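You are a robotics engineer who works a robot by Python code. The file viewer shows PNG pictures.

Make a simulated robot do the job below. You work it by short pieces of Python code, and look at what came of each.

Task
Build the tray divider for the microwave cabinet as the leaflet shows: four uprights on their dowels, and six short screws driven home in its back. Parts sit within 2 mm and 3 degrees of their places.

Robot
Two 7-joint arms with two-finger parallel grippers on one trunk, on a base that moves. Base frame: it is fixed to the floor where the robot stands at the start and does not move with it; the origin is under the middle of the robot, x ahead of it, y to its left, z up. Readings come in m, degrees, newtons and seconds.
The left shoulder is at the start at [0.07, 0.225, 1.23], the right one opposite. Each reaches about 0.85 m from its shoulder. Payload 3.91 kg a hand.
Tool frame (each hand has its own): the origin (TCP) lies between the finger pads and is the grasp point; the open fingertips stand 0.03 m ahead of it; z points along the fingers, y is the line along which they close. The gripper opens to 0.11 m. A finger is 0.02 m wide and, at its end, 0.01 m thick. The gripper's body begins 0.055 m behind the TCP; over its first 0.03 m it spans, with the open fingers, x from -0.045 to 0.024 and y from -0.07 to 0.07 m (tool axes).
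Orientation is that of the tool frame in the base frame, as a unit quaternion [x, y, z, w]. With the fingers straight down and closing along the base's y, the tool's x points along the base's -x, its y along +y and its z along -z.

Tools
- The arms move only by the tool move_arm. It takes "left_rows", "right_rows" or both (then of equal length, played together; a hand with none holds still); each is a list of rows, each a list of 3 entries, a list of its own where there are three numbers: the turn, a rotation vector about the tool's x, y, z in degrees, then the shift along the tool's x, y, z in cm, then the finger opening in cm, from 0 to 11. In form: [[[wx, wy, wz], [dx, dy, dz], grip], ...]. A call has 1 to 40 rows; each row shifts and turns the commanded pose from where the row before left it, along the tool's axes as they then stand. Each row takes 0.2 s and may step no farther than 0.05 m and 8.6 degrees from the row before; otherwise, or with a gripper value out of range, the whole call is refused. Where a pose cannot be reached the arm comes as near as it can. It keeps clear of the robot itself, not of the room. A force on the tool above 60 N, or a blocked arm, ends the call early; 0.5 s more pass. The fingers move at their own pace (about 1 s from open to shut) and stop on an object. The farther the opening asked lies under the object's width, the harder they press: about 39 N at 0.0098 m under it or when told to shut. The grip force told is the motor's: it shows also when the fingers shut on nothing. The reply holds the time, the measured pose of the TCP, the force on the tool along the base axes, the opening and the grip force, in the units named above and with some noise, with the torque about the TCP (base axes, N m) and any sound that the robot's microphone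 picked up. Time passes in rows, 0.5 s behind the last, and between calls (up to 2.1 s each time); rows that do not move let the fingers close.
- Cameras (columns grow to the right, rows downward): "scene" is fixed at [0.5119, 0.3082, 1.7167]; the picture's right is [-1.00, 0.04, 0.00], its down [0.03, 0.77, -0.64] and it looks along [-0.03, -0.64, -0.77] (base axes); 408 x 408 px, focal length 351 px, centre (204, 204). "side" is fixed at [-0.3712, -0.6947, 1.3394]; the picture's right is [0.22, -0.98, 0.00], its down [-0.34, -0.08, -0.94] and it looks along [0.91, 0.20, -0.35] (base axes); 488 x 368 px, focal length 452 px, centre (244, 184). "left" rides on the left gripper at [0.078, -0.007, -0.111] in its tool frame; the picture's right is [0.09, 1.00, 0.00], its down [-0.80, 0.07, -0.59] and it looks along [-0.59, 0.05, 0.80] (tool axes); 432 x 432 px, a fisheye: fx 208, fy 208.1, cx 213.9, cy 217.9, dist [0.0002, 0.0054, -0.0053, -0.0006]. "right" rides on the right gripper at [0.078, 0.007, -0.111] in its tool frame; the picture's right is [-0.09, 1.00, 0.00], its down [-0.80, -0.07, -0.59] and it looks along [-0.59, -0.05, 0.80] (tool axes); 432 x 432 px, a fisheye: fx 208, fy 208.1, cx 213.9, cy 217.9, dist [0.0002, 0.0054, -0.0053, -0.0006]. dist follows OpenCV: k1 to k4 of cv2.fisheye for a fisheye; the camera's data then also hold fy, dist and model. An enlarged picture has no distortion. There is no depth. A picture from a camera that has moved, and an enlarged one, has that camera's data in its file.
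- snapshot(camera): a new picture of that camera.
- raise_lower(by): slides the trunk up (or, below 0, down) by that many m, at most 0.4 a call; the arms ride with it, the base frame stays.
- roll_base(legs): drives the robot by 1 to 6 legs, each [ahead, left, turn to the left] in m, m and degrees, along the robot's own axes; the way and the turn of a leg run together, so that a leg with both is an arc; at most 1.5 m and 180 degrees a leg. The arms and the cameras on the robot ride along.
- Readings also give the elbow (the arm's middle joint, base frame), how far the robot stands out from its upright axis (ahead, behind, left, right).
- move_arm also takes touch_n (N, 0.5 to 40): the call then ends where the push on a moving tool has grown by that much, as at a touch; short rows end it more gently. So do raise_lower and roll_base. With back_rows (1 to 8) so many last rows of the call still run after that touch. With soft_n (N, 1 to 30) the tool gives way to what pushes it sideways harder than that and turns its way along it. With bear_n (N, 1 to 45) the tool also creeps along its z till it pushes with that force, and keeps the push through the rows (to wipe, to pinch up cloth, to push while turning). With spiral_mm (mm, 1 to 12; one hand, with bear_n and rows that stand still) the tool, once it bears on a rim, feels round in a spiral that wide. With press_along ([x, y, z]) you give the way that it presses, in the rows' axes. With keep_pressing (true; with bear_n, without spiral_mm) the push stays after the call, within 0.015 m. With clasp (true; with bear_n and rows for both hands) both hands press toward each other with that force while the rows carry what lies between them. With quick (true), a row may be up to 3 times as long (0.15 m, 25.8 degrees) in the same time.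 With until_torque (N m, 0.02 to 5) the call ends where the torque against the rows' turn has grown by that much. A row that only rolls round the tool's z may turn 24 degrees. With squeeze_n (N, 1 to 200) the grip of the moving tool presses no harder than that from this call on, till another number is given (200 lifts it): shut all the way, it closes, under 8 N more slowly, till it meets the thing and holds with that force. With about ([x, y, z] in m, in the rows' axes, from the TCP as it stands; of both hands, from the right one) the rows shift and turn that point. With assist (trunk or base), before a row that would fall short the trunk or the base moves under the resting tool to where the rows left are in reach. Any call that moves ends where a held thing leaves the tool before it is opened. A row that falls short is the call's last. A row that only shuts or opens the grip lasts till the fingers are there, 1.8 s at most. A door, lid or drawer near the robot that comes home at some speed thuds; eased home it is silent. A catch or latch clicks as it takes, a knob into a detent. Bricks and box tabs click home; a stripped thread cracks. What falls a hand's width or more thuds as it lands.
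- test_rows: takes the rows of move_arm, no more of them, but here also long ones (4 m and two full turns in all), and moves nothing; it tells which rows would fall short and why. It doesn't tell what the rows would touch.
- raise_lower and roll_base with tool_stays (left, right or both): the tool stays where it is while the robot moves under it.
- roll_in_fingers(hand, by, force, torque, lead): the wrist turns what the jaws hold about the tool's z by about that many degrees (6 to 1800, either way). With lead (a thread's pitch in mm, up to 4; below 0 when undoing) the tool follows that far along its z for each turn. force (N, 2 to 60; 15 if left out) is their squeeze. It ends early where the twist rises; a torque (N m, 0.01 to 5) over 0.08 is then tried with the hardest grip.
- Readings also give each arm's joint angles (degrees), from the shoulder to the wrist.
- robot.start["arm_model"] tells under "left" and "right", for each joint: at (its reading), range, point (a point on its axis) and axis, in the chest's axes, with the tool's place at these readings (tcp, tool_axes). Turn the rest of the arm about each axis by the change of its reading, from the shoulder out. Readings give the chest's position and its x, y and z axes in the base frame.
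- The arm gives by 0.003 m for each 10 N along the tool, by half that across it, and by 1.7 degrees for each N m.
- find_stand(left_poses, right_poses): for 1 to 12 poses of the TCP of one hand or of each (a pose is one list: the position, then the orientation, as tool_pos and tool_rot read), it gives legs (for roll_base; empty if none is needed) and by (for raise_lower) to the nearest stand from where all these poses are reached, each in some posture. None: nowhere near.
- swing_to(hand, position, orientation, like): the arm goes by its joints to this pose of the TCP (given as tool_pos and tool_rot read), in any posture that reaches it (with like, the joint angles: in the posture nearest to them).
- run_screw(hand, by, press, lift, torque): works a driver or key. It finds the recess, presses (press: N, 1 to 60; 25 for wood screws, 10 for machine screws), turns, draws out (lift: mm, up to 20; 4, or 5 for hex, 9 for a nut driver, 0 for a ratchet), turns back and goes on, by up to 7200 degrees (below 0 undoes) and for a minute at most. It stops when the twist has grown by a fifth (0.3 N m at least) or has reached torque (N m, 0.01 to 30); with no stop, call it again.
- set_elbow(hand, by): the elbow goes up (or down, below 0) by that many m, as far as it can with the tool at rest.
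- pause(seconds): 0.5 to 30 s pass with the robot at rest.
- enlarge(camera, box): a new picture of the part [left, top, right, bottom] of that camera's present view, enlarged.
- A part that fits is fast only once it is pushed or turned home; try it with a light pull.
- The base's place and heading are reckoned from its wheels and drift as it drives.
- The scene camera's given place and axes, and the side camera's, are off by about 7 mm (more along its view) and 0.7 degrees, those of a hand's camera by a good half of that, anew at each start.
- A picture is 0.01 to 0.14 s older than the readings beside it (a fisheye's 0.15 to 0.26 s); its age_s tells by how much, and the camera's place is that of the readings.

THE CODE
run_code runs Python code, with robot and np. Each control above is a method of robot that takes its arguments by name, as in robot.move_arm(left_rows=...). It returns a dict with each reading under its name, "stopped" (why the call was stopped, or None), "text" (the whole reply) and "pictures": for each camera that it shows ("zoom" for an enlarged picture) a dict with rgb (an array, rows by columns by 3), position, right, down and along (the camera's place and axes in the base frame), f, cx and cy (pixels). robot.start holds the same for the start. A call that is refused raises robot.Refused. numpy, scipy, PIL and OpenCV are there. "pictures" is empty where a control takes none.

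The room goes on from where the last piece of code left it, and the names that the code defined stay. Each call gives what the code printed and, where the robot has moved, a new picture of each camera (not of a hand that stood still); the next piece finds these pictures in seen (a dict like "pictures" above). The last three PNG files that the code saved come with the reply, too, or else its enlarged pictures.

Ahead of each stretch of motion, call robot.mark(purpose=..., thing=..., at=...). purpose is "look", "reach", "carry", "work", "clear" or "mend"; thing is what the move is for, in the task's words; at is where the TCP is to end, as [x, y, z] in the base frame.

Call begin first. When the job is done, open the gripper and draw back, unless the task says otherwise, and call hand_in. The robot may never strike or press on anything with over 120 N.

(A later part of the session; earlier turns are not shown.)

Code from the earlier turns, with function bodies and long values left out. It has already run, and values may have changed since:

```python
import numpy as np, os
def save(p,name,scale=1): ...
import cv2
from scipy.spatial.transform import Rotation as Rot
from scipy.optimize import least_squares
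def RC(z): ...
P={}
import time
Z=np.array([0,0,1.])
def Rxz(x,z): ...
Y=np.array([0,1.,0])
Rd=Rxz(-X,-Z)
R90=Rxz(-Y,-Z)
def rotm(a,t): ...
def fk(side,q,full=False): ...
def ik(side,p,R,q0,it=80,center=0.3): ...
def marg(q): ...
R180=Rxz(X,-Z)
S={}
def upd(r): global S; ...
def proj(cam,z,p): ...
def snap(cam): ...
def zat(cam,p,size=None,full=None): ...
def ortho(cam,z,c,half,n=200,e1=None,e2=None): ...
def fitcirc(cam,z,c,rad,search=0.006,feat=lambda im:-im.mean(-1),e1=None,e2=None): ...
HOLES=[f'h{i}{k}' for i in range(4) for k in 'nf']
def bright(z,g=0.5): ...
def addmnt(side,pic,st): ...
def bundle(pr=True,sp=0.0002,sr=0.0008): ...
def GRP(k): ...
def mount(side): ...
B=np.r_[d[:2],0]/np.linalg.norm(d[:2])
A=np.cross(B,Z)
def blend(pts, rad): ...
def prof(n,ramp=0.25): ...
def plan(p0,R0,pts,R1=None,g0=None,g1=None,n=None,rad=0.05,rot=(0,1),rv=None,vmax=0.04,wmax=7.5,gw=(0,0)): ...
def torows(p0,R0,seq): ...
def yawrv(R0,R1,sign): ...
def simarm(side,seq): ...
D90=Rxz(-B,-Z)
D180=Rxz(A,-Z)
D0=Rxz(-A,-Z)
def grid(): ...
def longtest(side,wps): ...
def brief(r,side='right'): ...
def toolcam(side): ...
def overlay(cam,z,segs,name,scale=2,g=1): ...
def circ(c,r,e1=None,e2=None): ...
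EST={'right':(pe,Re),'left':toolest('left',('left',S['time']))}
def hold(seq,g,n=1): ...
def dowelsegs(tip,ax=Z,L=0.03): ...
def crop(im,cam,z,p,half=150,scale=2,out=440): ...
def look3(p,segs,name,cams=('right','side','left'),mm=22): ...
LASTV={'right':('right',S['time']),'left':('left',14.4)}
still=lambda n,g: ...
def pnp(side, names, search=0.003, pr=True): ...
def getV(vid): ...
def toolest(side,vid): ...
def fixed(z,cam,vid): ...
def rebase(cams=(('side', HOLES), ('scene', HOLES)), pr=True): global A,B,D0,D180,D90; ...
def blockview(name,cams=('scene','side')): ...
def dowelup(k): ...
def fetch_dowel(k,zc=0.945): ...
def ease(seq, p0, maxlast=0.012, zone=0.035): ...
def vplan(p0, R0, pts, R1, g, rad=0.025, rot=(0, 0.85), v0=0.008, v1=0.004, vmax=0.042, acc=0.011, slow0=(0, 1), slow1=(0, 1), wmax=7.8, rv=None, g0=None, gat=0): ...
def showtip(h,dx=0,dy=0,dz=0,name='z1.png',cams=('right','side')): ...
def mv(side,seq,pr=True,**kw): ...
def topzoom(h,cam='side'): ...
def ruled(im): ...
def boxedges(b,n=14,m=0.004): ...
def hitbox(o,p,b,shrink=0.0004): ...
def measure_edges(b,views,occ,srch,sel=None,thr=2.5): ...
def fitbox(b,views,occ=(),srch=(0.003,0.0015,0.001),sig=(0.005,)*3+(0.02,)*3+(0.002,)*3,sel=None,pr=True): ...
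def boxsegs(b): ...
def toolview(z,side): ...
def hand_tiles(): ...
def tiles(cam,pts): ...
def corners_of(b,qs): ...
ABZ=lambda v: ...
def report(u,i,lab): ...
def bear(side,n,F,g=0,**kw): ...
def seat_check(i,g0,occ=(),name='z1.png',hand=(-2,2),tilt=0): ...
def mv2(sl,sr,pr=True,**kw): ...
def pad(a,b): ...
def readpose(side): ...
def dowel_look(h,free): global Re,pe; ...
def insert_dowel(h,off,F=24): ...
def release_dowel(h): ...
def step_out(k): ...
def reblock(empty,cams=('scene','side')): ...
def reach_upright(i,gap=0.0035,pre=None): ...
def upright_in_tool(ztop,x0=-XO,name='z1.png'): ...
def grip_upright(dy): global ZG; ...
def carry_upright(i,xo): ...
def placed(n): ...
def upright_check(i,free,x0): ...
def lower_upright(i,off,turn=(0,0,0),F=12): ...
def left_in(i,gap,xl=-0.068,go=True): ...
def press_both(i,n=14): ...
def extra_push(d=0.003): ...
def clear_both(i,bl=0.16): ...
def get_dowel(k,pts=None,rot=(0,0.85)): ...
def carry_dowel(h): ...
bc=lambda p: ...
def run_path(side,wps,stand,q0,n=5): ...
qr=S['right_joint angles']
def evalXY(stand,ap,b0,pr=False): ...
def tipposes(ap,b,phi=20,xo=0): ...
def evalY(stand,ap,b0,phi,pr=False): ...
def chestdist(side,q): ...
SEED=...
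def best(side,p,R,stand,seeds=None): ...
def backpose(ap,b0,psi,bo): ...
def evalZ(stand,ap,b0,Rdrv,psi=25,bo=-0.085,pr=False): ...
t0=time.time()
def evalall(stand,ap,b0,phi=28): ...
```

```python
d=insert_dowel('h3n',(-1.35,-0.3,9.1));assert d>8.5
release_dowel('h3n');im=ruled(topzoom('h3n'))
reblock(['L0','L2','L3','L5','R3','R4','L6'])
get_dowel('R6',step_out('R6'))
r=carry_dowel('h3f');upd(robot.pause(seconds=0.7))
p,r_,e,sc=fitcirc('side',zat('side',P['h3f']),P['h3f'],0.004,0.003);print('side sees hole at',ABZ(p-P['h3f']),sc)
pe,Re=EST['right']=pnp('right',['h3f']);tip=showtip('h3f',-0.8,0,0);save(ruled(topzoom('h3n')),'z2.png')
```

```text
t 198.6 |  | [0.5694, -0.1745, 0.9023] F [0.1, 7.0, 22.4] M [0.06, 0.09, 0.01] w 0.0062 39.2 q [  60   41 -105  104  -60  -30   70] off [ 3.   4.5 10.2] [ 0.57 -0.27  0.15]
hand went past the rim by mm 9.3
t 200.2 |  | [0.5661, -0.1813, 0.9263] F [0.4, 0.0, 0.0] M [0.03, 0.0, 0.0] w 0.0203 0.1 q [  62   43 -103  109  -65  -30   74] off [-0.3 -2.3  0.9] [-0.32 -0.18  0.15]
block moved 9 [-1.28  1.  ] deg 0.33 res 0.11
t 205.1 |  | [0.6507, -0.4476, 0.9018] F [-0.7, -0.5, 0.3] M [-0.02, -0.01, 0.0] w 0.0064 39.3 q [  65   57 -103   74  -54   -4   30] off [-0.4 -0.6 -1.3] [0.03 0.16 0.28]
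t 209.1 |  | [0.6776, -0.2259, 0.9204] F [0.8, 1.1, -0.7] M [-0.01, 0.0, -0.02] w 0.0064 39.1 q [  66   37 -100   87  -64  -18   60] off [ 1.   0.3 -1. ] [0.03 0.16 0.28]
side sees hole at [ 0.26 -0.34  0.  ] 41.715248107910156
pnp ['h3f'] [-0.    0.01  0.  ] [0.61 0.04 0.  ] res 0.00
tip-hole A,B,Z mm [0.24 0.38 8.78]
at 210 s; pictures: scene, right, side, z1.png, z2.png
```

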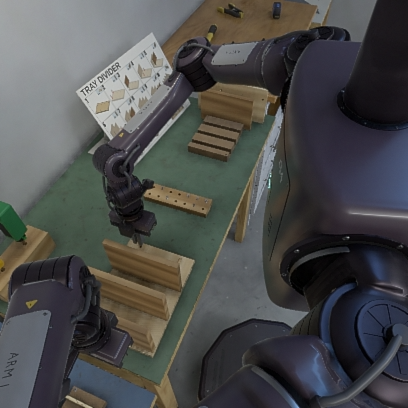

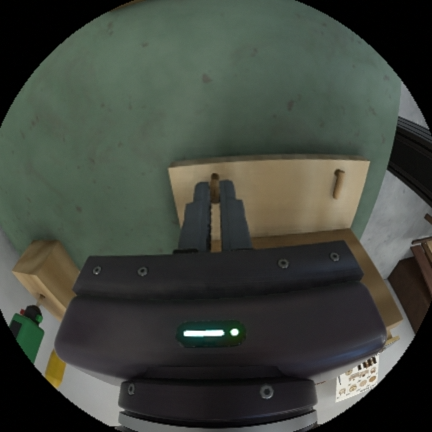

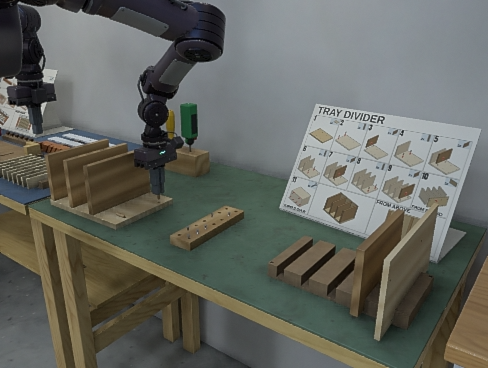

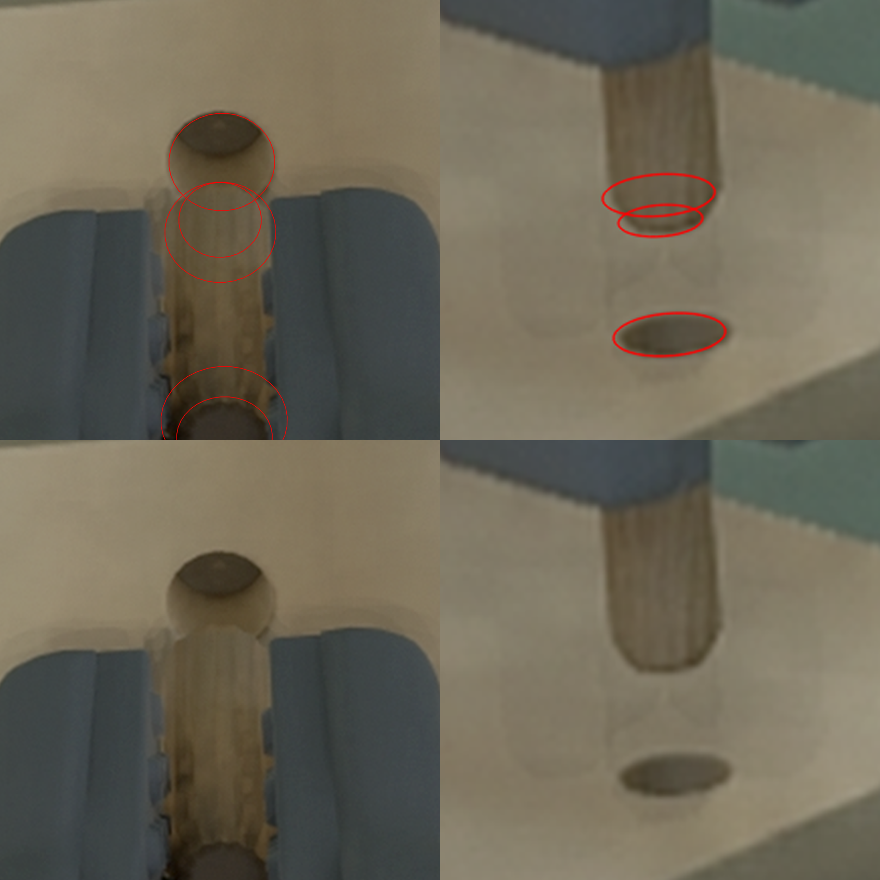

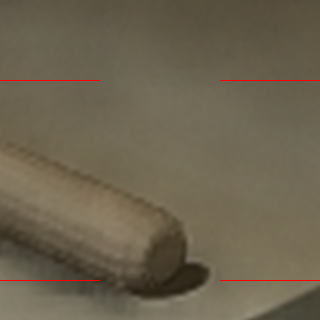

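```python
p0,R0=EST['right'];robot.mark(purpose='work',thing='dowel into the base',at=(P['h3f']+0.038*Z).tolist())
lat=-0.0002*A-0.0005*B
r=mv('right',[(p0+lat-Z*d,R0,0) for d in(0.002,0.0045,0.0065,0.007,0.007)])
pe,Re=EST['right']=pnp('right',['h3f']);tip=showtip('h3f',-0.9,0,-0.3)
print(S['chest position'],S['robot x, y, heading'])
save(bright(zat('side',P['h3n']+0.01*B),0.7),'z2.png',2);save(bright(zat('scene',P['h3n']+0.01*B),0.7),'z3.png',2)
```

```text
t 210.9 |  | [0.6765, -0.2263, 0.9144] F [0.2, -0.4, -0.7] M [0.02, 0.04, -0.02] w 0.0064 39.4 q [  65   37 -100   86  -63  -18   59] off [-0.3  0.   0.2] [ 0.1   0.06 -0.54]
Traceback (most recent call last):
  File "code77", line 5, in <module>
    pe,Re=EST['right']=pnp('right',['h3f']);tip=showtip('h3f',-0.9,0,-0.3)
                       ~~~^^^^^^^^^^^^^^^^^
  File "code29", line 12, in pnp
    s=least_squares(fn,np.zeros(6),x_scale=0.001);VOFF[vid]=s.x;LASTV[side]=vid
  File "code29", line 10, in fn
    o,R=campose(side,V,CAL[side]+x);q=(np.array([P[k] for k,_ in obs])-o)@R
                                       ~~~~~~~~~~~~~~~~~~~~~~~~~~~~~~~^~
ValueError: operands could not be broadcast together with shapes (0,) (3,)
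at 211 s; pictures: scene, right, side, 907_zoom.png
```

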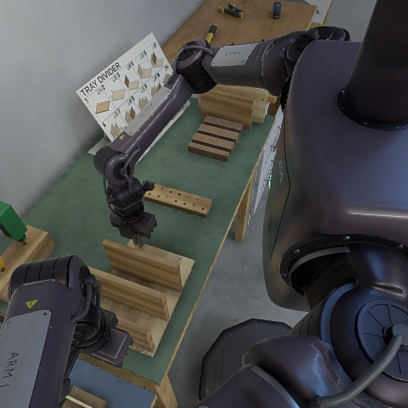

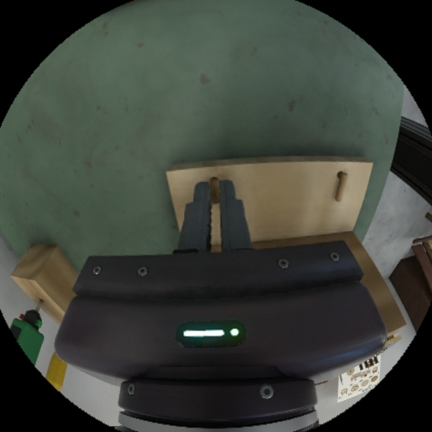

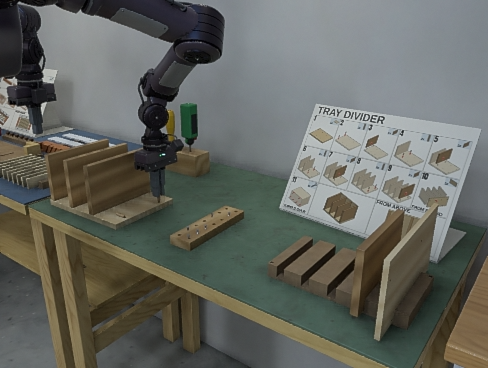

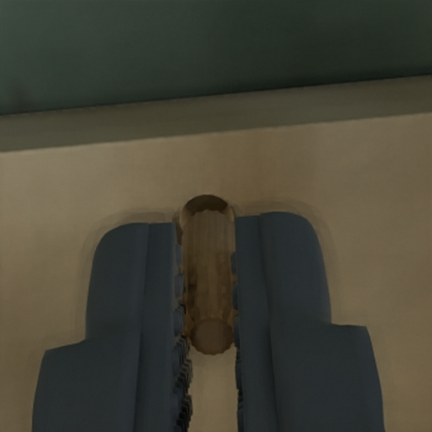

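```python
z=zat('right',P['h3f']);a=cv2.resize(bright(z,0.6)[170:280,152:262],(660,660),interpolation=cv2.INTER_CUBIC)
zs=zat('side',P['h3f']);b_=cv2.resize(bright({'rgb':ortho('side',zs,P['h3f']+0.004*Z,0.011,220,RC(zs)[:,0],-Z)},0.6),(660,660),interpolation=cv2.INTER_CUBIC)
save(np.hstack([a,b_]),'z1.png')
print(S['chest position'],S['robot x, y, heading'])
save(bright(zat('side',P['h3n']+0.01*B),0.7),'z2.png',2);save(bright(zat('scene',P['h3n']+0.01*B),0.7),'z3.png',2)
```

```text
[0.275, 0.0226, 1.4161] [0.2704, 0.0252, -10.0]
at 211 s; pictures: z1.png, z2.png, z3.png
```

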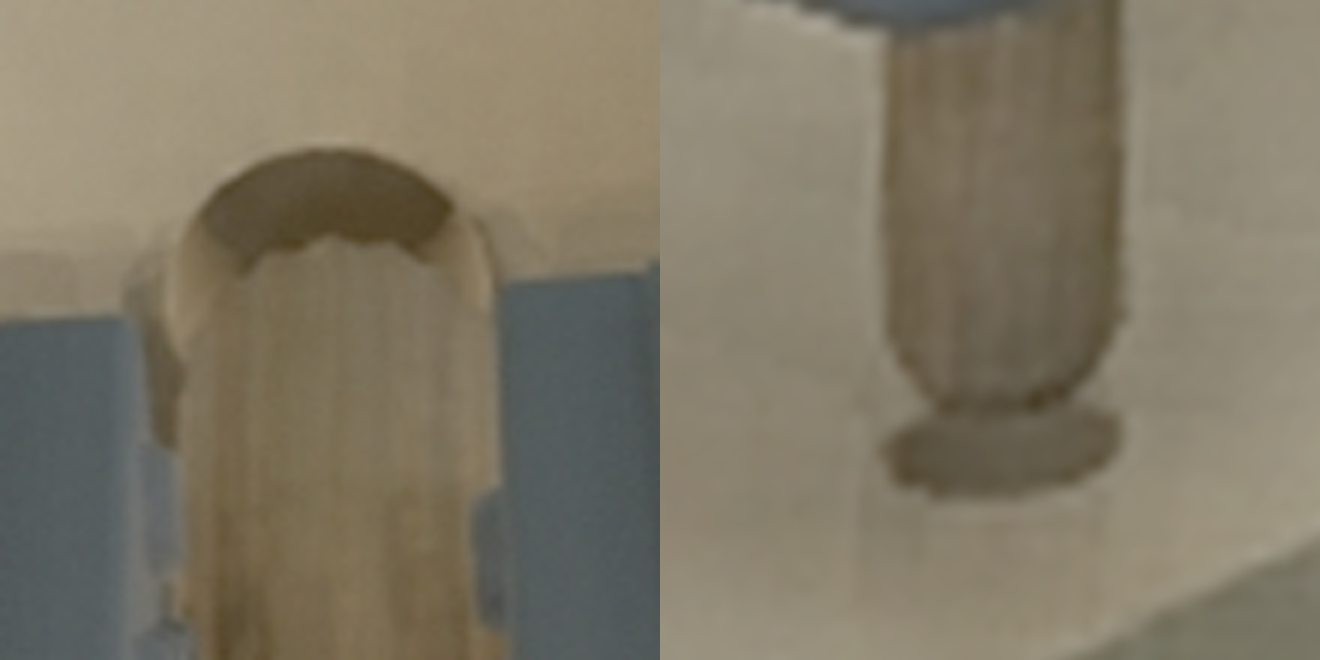

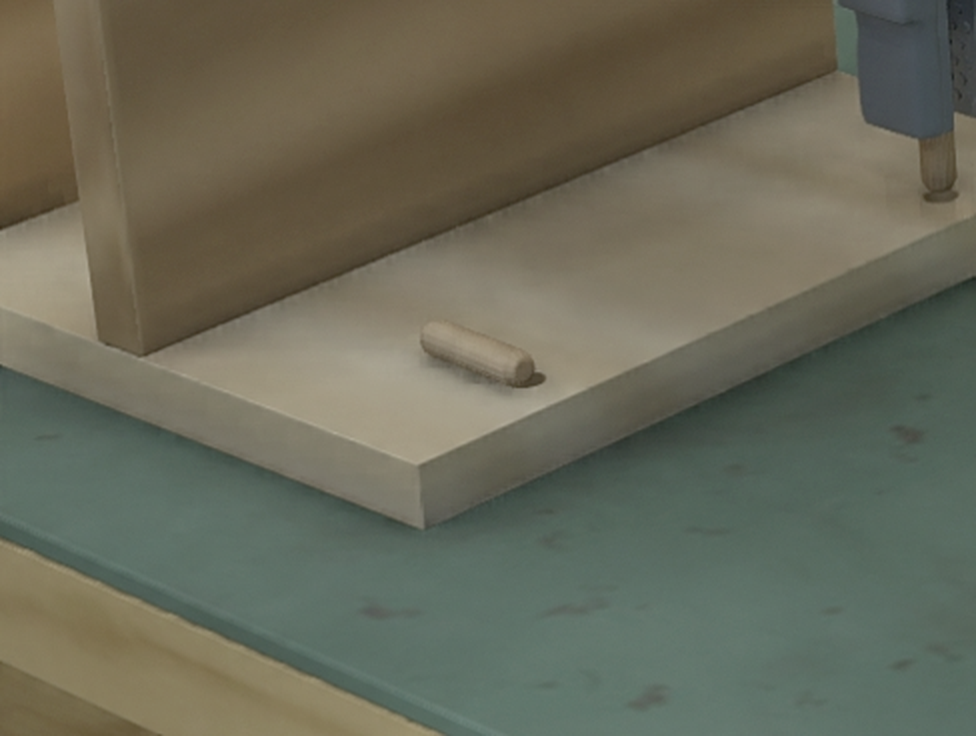

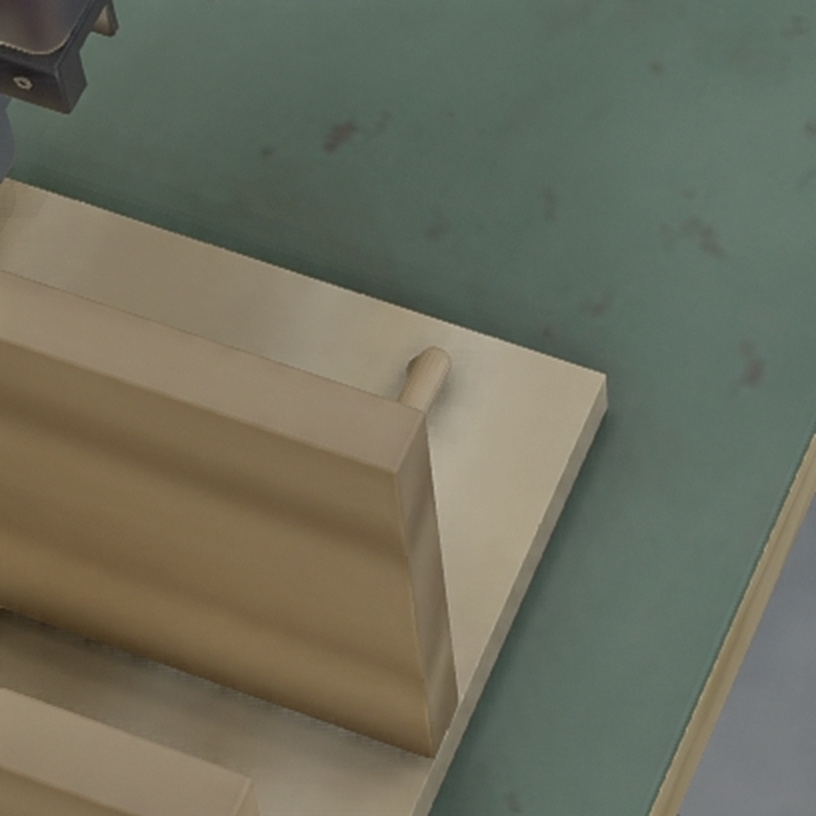

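```python
def enter_dowel(dz,lat=np.zeros(3),F=5):
    p0,R0=EST['right'];z0=S['right_tool_pos'][2]
    ds=np.arange(0.0015,dz+0.0075,0.002)
    r=mv('right',[(p0+lat-Z*d,R0,0) for d in ds],touch_n=F);d=(z0-S['right_tool_pos'][2]-dz)*1000;print('past the rim mm',round(d,1));return d
def push_dowel(d):
    p0,R0=EST['right'];z0=S['right_tool_pos'][2];L=0.0195-d/1000
    r=mv('right',hold([(p0-Z*x,R0,0) for x in np.linspace(0,L,5)[1:]],0),touch_n=24);print('past the rim mm',round(d+(z0-S['right_tool_pos'][2])*1000,1))
d=enter_dowel(0.0023,-0.0001*B)
assert d>3
push_dowel(d)
assert np.hypot(*S['right_wrist_force'][:2])<5
release_dowel('h3f')
```

```text
t 212.7 | stopped in row 5 (right hand): the force on the tool changed | [0.6774, -0.2265, 0.907] F [0.6, 1.1, -2.7] M [0.03, -0.07, 0.02] w 0.0064 38.9 q [  64   36 -100   84  -62  -18   59] off [ 0.7 -0.1  2.2] [ 0.07  0.04 -0.35]
past the rim mm 5.1
t 214.2 |  | [0.6777, -0.2262, 0.8985] F [-1.8, -0.4, -6.2] M [-0.21, 0.21, 0.05] w 0.0065 38.1 q [  64   36 -101   83  -61  -18   58] off [0.3 0.3 5.9] [-0.19 -0.13  0.16]
past the rim mm 13.6
t 215.9 |  | [0.6775, -0.2264, 0.9271] F [0.1, -0.2, 0.6] M [-0.05, 0.0, 0.01] w 0.0204 0.1 q [ 66  38 -99  88 -65 -18  60] off [0.1 0.1 1.7] [ 0.03 -0.25  0.16]
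at 216 s; pictures: scene, right, side, z2.png
```

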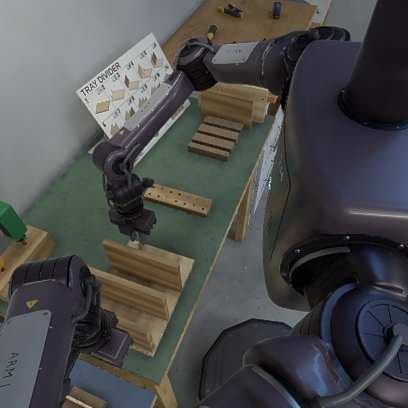

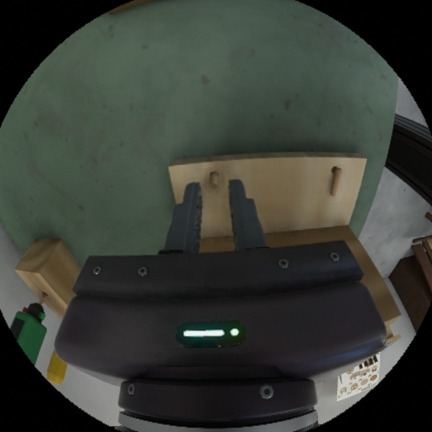

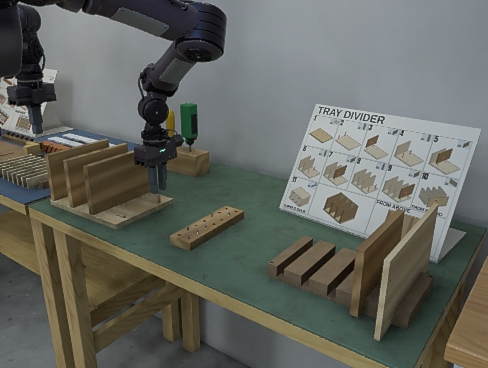

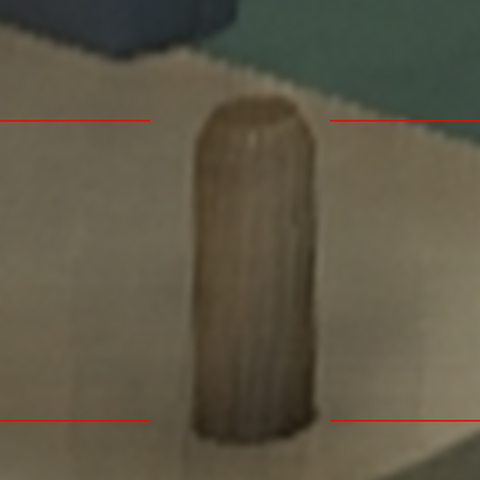

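```python
def parts(n):
    L=[(np.array([0,0,-0.0074]),np.array([0.1997,0.2695,0.0147]))]
    return L+[(np.array([0,0.1212-0.0808*j,0.065]),np.array([0.1997,0.0146,0.1295])) for j in range(n)]
def boxes(T,L): return [(T[0]+T[1]@c,T[1],d) for c,d in L]
def fitrigid(T,L,views,occ=(),srch=(0.003,0.0015,0.001),sig=(0.005,0.005,0.0002,0.0005,0.0005,0.02),sel=None,pr=True):
    x=np.zeros(6);sig=np.array(sig,float);mk=lambda x:(T[0]+T[1]@x[:3],T[1]@cv2.Rodrigues(x[3:6].copy())[0])
    for sr in srch:
        bs=boxes(mk(x),L);M=[]
        for j,b in enumerate(bs):
            M+=[(m[0],L[j][0]+m[1]*L[j][1]/2)+m[2:] for m in measure_edges(b,views,[o for k,o in enumerate(bs) if k!=j]+list(occ),sr,(lambda q,i,cam:sel(j,q,i,cam)) if sel else None)]
        grp=[(views[vi],np.array([m[1] for m in M if m[0]==vi]),np.array([m[2] for m in M if m[0]==vi]),np.array([m[3] for m in M if m[0]==vi]),np.array([m[4]*(2 if m[5] else 1) for m in M if m[0]==vi])) for vi in range(len(views)) if any(m[0]==vi for m in M)]
        def f(x):
            c,R=mk(x);return np.concatenate([((proj(v[0],v[1],c+q@R.T)-uv)*nv).sum(1)/sc/0.0002 for v,q,uv,nv,sc in grp]+[x/sig])
        s=least_squares(f,x,x_scale=0.001,loss='cauchy');x=s.x
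    sd=np.sqrt(np.diag(np.linalg.inv(s.jac.T@s.jac)))
    if pr: print('rigid n',[len(g[1]) for g in grp],'med %.2f'%(0.2*np.median(np.abs(s.fun[:-6]))),'d',(x[:3]*1000).round(2),np.degrees(x[3:6]).round(2),'sd',(sd[:3]*1000).round(2),np.degrees(sd[3:6]).round(2))
    return mk(x)
def curT(): return np.mean([P[k] for k in HOLES],0),np.stack([A,B,Z],1)
def refit(n):
    global A,B,D90,D180,D0
    T=curT();pts=[T[0]+a*A+b*B+0.05*Z for a in(-0.07,0.07) for b in(-0.1,0.1)]
    vs=tiles('side',pts+[T[0]-0.13*B])+tiles('scene',[T[0]-0.08*A+b*B+0.05*Z for b in(-0.11,0,0.11)]+[T[0]+0.08*A-0.1*B])
    T1=fitrigid(T,parts(n),vs);rv=Rot.from_matrix(T1[1]@T[1].T).as_rotvec();Q=rotm(Z,rv[2])
    for k in HOLES: P[k]=Q@(P[k]-T[0])+np.r_[T1[0][:2],T[0][2]]
    A=Q@A;B=Q@B;D90=Rxz(-B,-Z);D180=Rxz(A,-Z);D0=Rxz(-A,-Z);return vs
vs=refit(3)
c=P['h3n']+0.012*B+0.004*Z;ims=[]
pe,Re=readpose('right')
for cam in('side','scene','right'):
    z=zat(cam,c);im=bright({'rgb':ortho(cam,z,c,0.024,480)},0.7).copy()
    for t in range(0,480,40): im[t,::6]=(255,0,0);im[::6,t]=(255,0,0)
    ims.append(im)
save(np.hstack(ims),'z1.png');save(np.hstack([ruled(topzoom('h3f'))]),'z2.png')
```

```text
rigid n [81, 151, 39, 117, 56, 69, 130, 107, 69] med 0.12 d [ 0.39 -0.84 -0.04] [-0.06 -0.01  0.1 ] sd [0.03 0.04 0.02] [0.02 0.02 0.02]
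at 216 s; pictures: z1.png, z2.png
```

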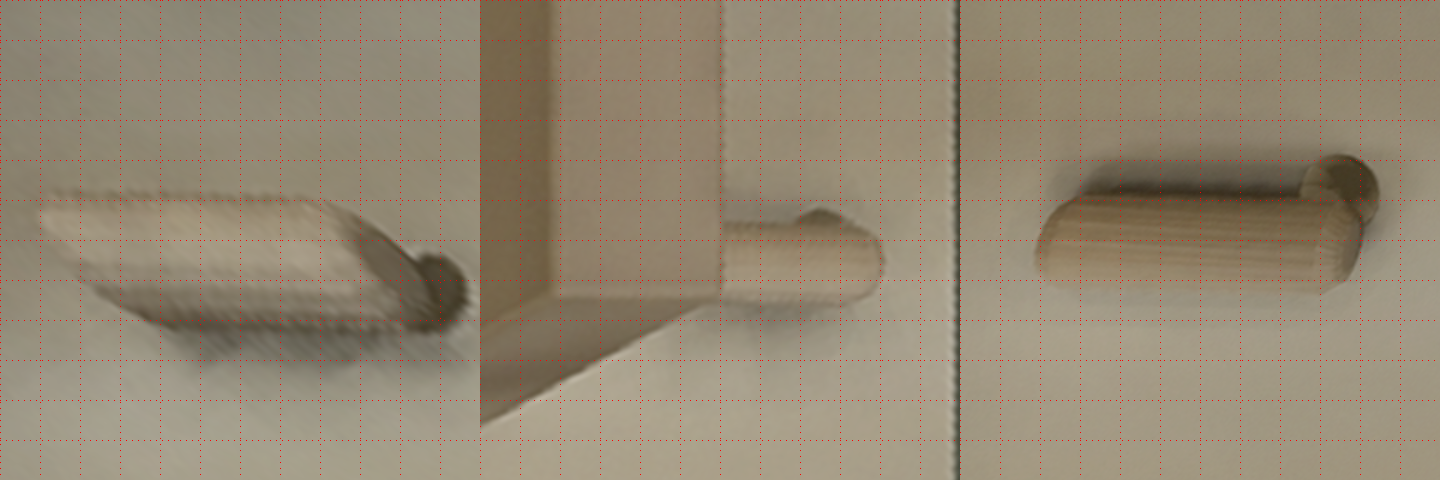

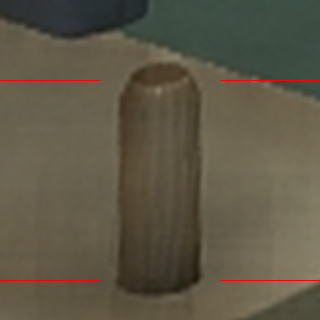

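```python
dd=np.cos(np.radians(2))*B+np.sin(np.radians(2))*A
dc=P['h3n']+0.012*B-0.0021*A+0.004*Z          # centre of the fallen dowel
Rp=Rxz(-(dd+Z),dd-Z);C1=np.array([0.0095,0,0.0297])
corner=dc-0.0085*dd;corner[2]=P['h3n'][2]+0.0008
gp=corner-Rp@C1;hov=gp+0.013*Z
robot.mark(purpose='mend',thing='fallen dowel',at=gp.tolist())
p0,R0=EST['right']
seq=hold(vplan(p0,R0,[p0+0.012*Z-0.04*A-0.005*B,hov+0.015*Z,hov],Rp,2.4,rad=0.02,rot=(0.05,0.85),vmax=0.025,acc=0.006,v1=0.002),2.4,2)
Rins=Rxz(dd+Z,dd-Z)
rv=yawrv(Rp,Rins,1);test=seq+[(gp+0.03*Z,Rot.from_rotvec(rv*t).as_matrix()@Rp,0) for t in(0,0.33,0.66,1)]+[(gp,Rins,0)]
t=robot.test_rows(right_rows=torows(p0,R0,test))['text'];print(len(seq),t);assert 'every row' in t
r=mv('right',seq);upd(robot.pause(seconds=0.5))
pe,Re=readpose('right');print(ABZ(pe+Re@C1-corner))
def cyl(c,d,L=0.03):
    e1=np.cross(d,A if abs(d@A)<0.9 else B);e1/=np.linalg.norm(e1);e2=np.cross(d,e1)
    return [circ(c+d*s,r_,e1,e2) for s,r_ in((-L/2,0.003),(-L/2+0.002,0.004),(L/2-0.002,0.004),(L/2,0.003))]
def fingers(p,R,w): return [[p+R@[x,sy*(w/2+0.0007),z] for x,z in((-0.0095,0.015),(-0.0095,0.0297),(0.0095,0.0297),(0.0095,0.015))] for sy in(-1,1)]
LASTV.pop('right',None)
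look3(dc+0.004*Z-0.005*B,cyl(dc,dd)+fingers(pe,Re,0.024),'z1.png',('right','side','scene'),mm=26)
```

```text
12 every row is in reach
t 218.7 |  | [0.5596, -0.1889, 0.9066] F [-0.1, 0.2, 0.3] M [0.04, 0.0, -0.01] w 0.0243 0.1 q [  41   66 -102  105   -9    7   34] off [0.1 0.4 0.7] [0.29 0.11 0.19]
[-0.38  0.75 13.12]
at 219 s; pictures: scene, right, side, z1.png
```

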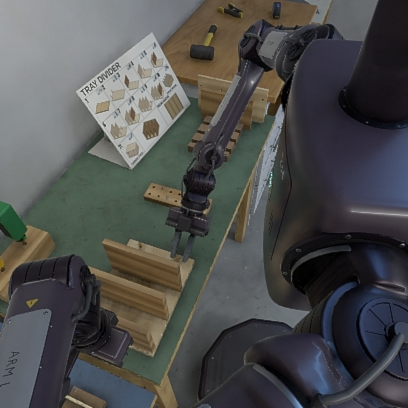

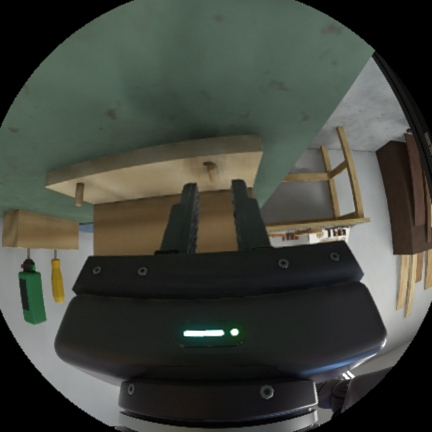

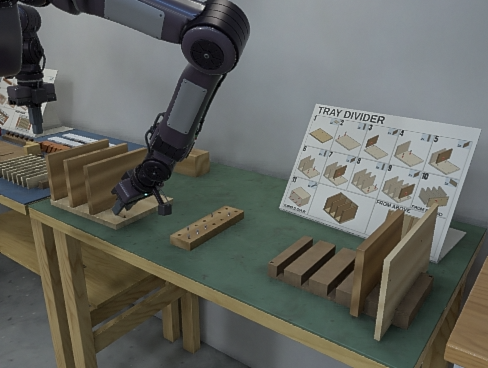

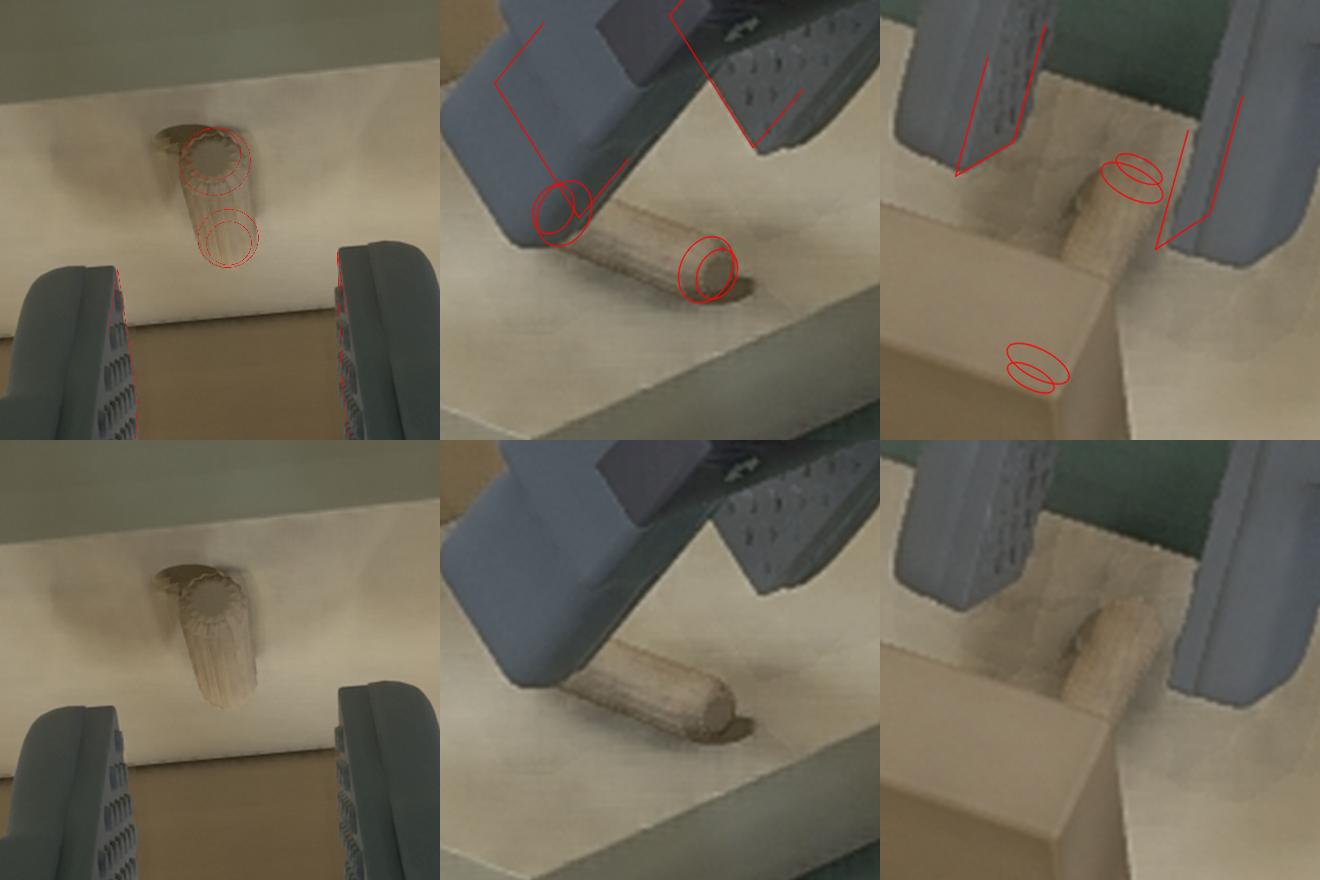

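```python
EST['right']=(pe,Re);lat=0.0008*A
seq=[(pe+lat-Z*d,Re,2.0) for d in(0.004,0.008,0.0105,0.012,0.0132,0.0144,0.0156,0.0168)]
r=mv('right',seq,touch_n=2.5)
p0,R0=EST['right']=readpose('right');print('corner',ABZ(p0+R0@C1-corner))
assert r['stopped']
r=mv('right',[(p0+0.0006*Z,R0,2.0),(p0+0.0006*Z,R0,0)])
pe,Re=readpose('right')
look3(dc+0.004*Z-0.005*B,cyl(dc,dd)+fingers(pe,Re,0.007),'z1.png',('right','side','scene'),mm=26)
```

```text
t 221.0 | stopped in row 7 (right hand): the force on the tool changed | [0.5592, -0.1878, 0.8927] F [0.2, 0.2, -0.1] M [0.01, -0.01, 0.03] w 0.0204 0.0 q [  40   65 -102  102   -8    8   33] off [-1.   1.1  3.5] [ 0.04 -0.01  0.09]
corner [-0.49  0.85 -0.1 ]
t 221.9 |  | [0.5594, -0.1881, 0.8929] F [0.4, -0.1, -1.1] M [-0.02, -0.02, -0.01] w 0.0063 38.7 q [  40   65 -102  102   -8    8   34] off [-0.   0.4 -0.5] [ 0.07 -0.    0.02]
at 222 s; pictures: scene, right, side, z1.png
```

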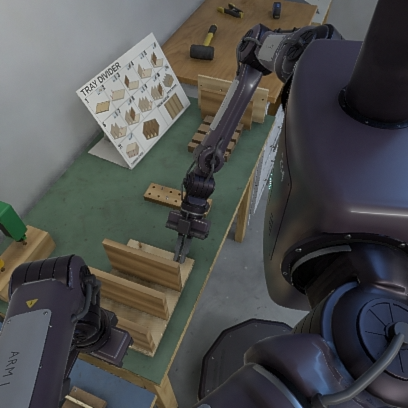

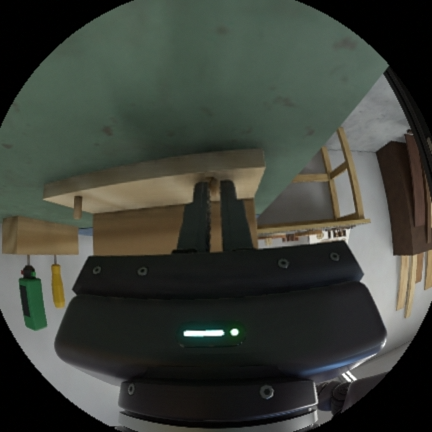

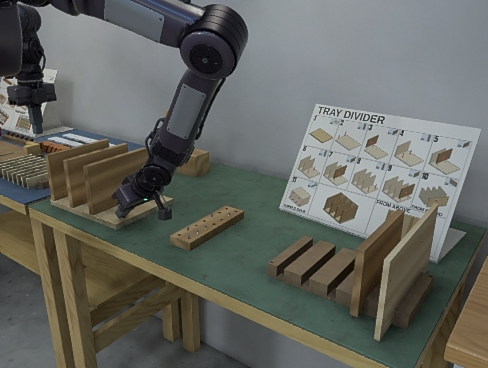

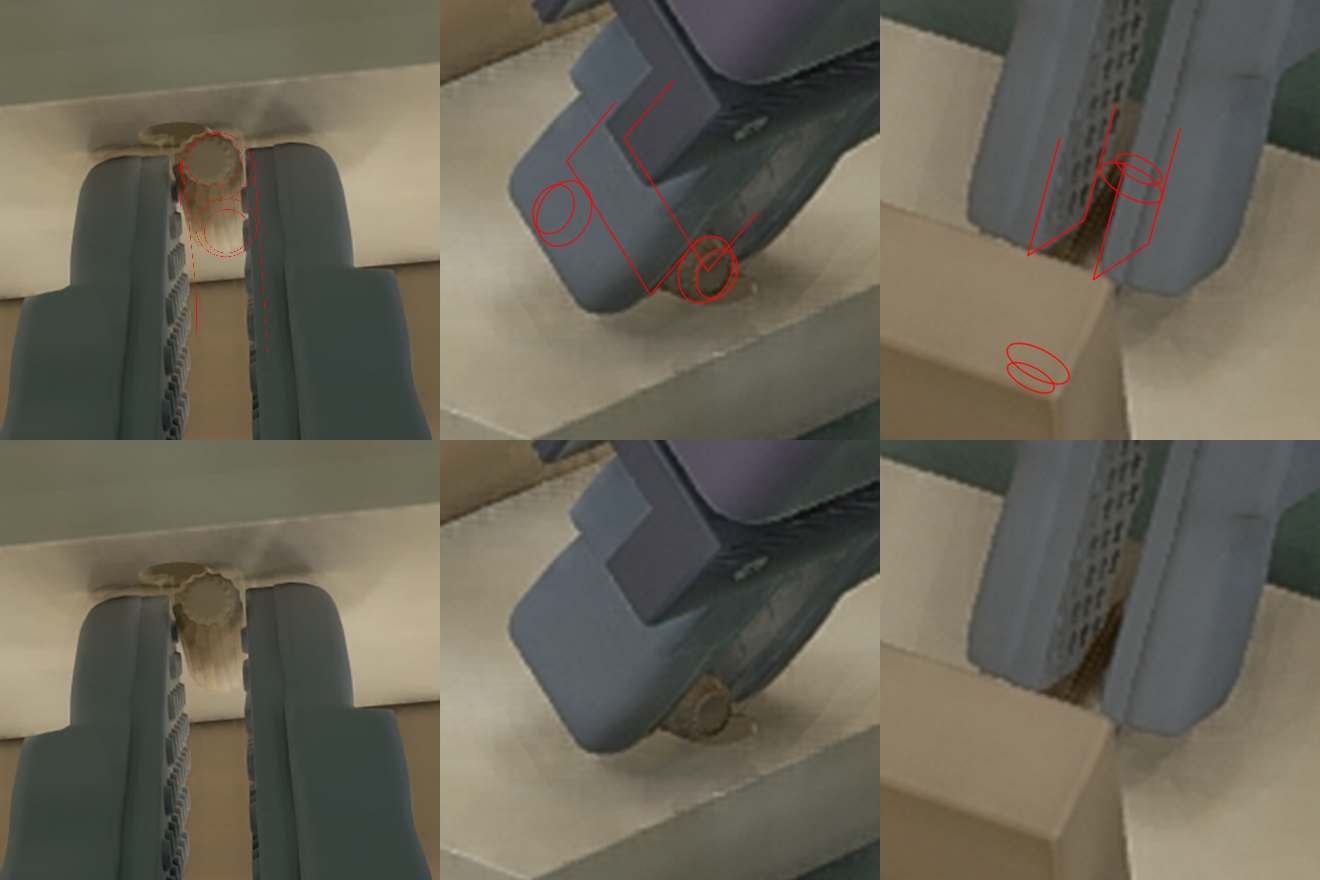

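```python
dt=Re.T@dd;ct=Re.T@(dc-pe);ct[1]=0;tipt=ct+0.015*dt;print(ct*1000,dt,tipt*1000)
Rins=Rxz(B+Z,B-Z);Q=Rot.align_vectors([-Z],[Rins@dt])[0].as_matrix();Rins=Q@Rins
tgt=P['h3n']+0.006*Z-Rins@tipt
p0,R0=EST['right'];rv=yawrv(R0,Rins,1)
robot.mark(purpose='mend',thing='fallen dowel into its hole',at=(tgt-0.012*Z).tolist())
up=vplan(p0,R0,[p0+0.022*Z],R0,0,v1=0.008)
u=prof(13,0.2);p1=up[-1][0];mid=(p1+tgt)/2+0.03*Z
roll=[((1-t)**2*p1+2*t*(1-t)*mid+t*t*(tgt+0.004*Z),Rot.from_rotvec(rv*t).as_matrix()@R0,0) for t in prof(27,0.15)]
seq=hold(up+roll+[(tgt+0.0015*Z,Rins,0),(tgt,Rins,0)],0,1)
t=robot.test_rows(right_rows=torows(p0,R0,seq))['text'];print(len(seq),t);assert 'every row' in t
r=mv('right',seq);upd(robot.pause(seconds=0.7))
pe,Re=readpose('right')
def showcyl(dx=0,dy=0,dz=0,tl=0,name='z1.png'):
    tip=pe+Re@tipt+(dx*A+dy*B+dz*Z)/1000;d=rotm(A,np.radians(tl))@Re@dt;print('tip-hole',ABZ(tip-P['h3n']),'dir',ABZ(d)/1000)
    look3(tip+0.004*Z,cyl(tip-0.015*d,d)+[circ(P['h3n'],0.004)],name,('right','side','scene'),mm=18)
showcyl()
```

```text
[ 1.7767  0.     33.066 ] [-0.7046 -0.0006  0.7096] [-8.792  -0.0085 43.7104]
32 every row is in reach
t 228.4 |  | [0.5578, -0.2031, 0.9095] F [0.6, -0.4, -0.3] M [0.0, -0.02, -0.03] w 0.0063 39.1 q [  59   66 -122  104   -3   10 -143] off [1.  0.  1.9] [-0.06 -0.21 -0.01]
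tip-hole [1.13 0.1  7.59] dir [ 0.0003  0.0016 -1.    ]
at 229 s; pictures: scene, right, side, z1.png
```

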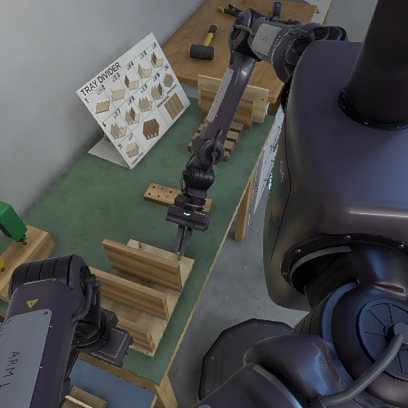

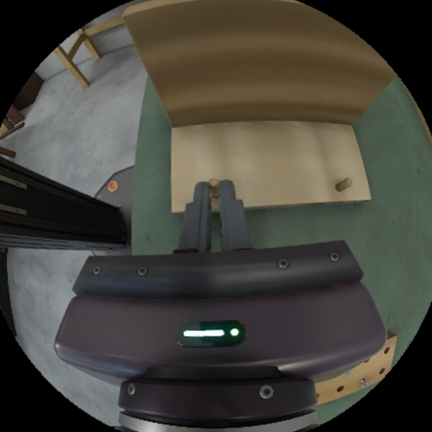

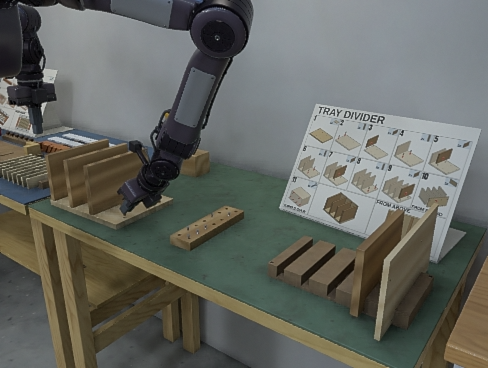

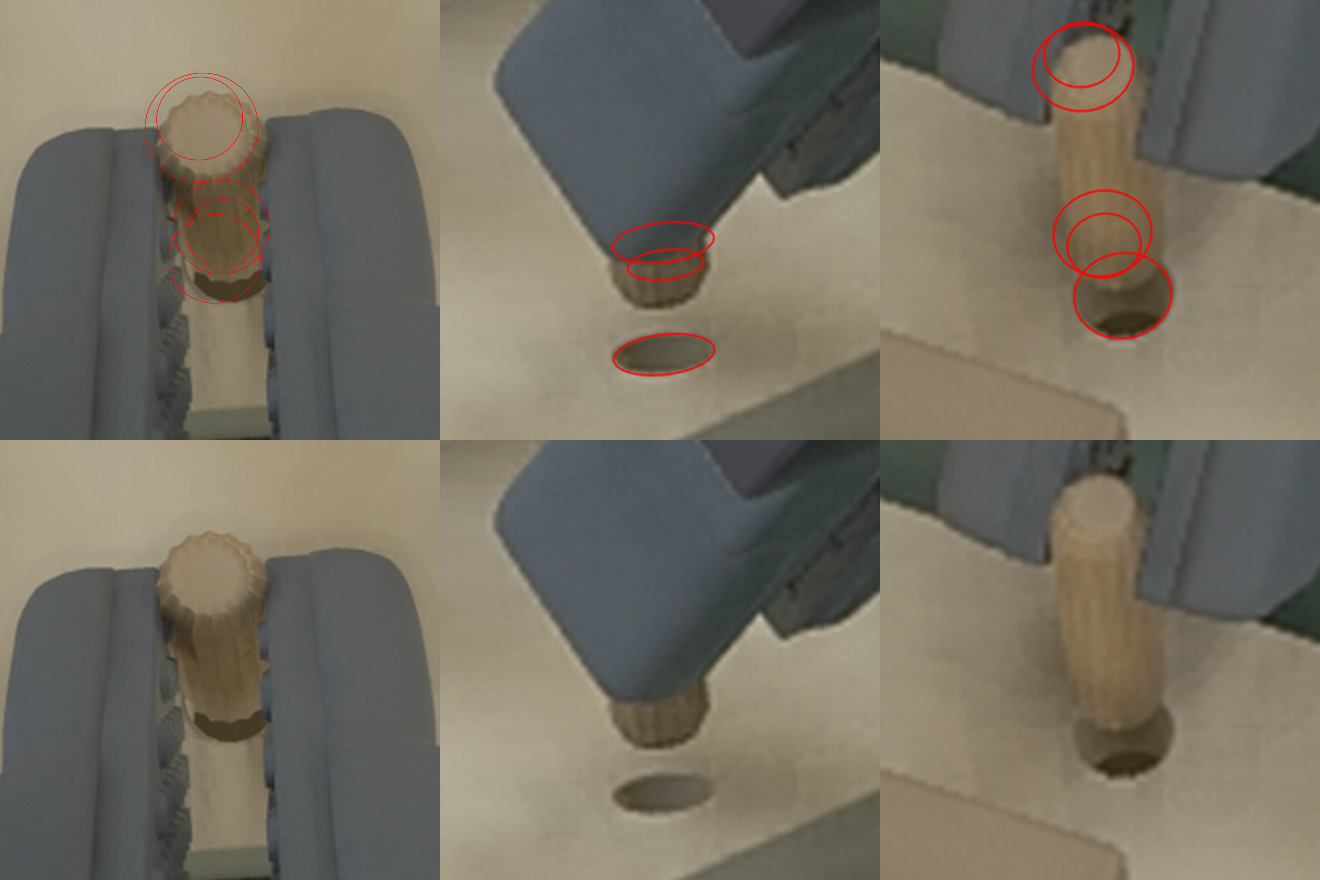

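```python
def solve_off(p,obs):
    # obs: (camera, right mm, down mm) picture offsets of the real thing from the drawn one
    J=[];y=[]
    for cam,dx,dy in obs:
        z=snap(cam) if cam in('side','scene') else zat(cam,p);u=proj(cam,z,p);k=np.linalg.norm(proj(cam,z,p+RC(z)[:,0]*0.001)-u)
        Jc=np.stack([(proj(cam,z,p+v*0.001)-u)/k for v in(A,B,Z)],1);J+=list(Jc);y+=[dx,dy]
    x,res,_,_=np.linalg.lstsq(np.array(J),np.array(y),rcond=None);print('offset',x.round(2),'res',(np.array(J)@x-y).round(2));return x
x=solve_off(P['h3n']+0.007*Z,[('side',-0.4,2.2),('scene',1.2,1.05)])
showcyl(*x)
```

```text
offset [-1.03 -0.32 -1.95] res [-0.01  0.01 -0.01 -0.01]
tip-hole [ 0.1  -0.22  5.64] dir [ 0.0003  0.0016 -1.    ]
at 229 s; pictures: z1.png
```

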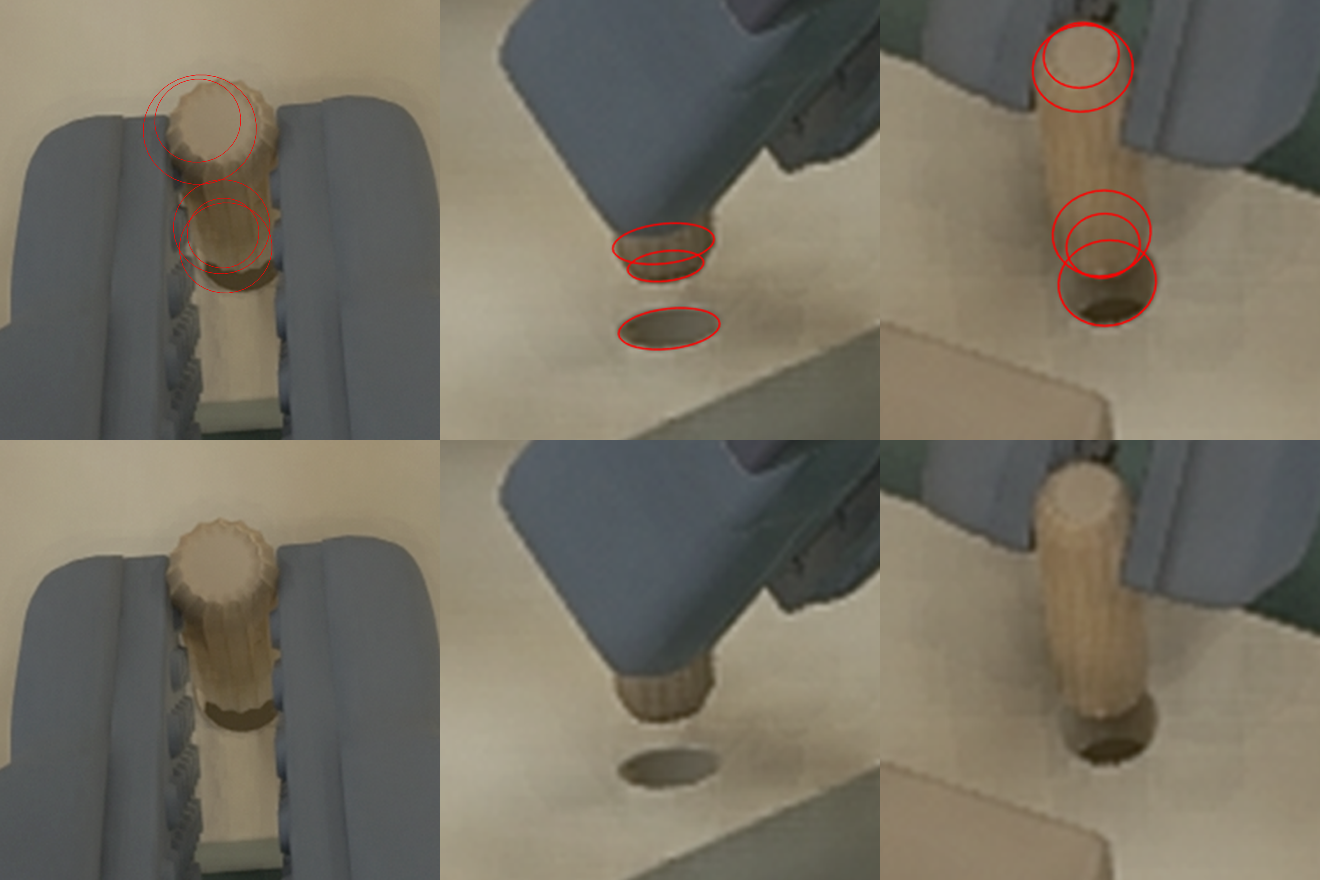

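```python
EST['right']=(pe,Re);tipt=tipt+Re.T@((x[0]*A+x[1]*B+x[2]*Z)/1000)
r=mv('right',[(pe+0.0002*B-Z*d,Re,0) for d in(0.0015,0.003,0.0042,0.0042,0.0042)])
pe,Re=EST['right'];showcyl()
```

```text
t 230.2 |  | [0.5598, -0.2032, 0.903] F [-0.7, 1.5, -1.4] M [0.0, -0.01, 0.01] w 0.0063 38.5 q [  58   65 -122  104   -2   11 -142] off [ 1.8  0.1 -2. ] [ 0.03 -0.04  0.06]
tip-hole [0.67 0.28 0.76] dir [ 0.0004  0.0019 -1.    ]
at 230 s; pictures: scene, right, side, z1.png
```

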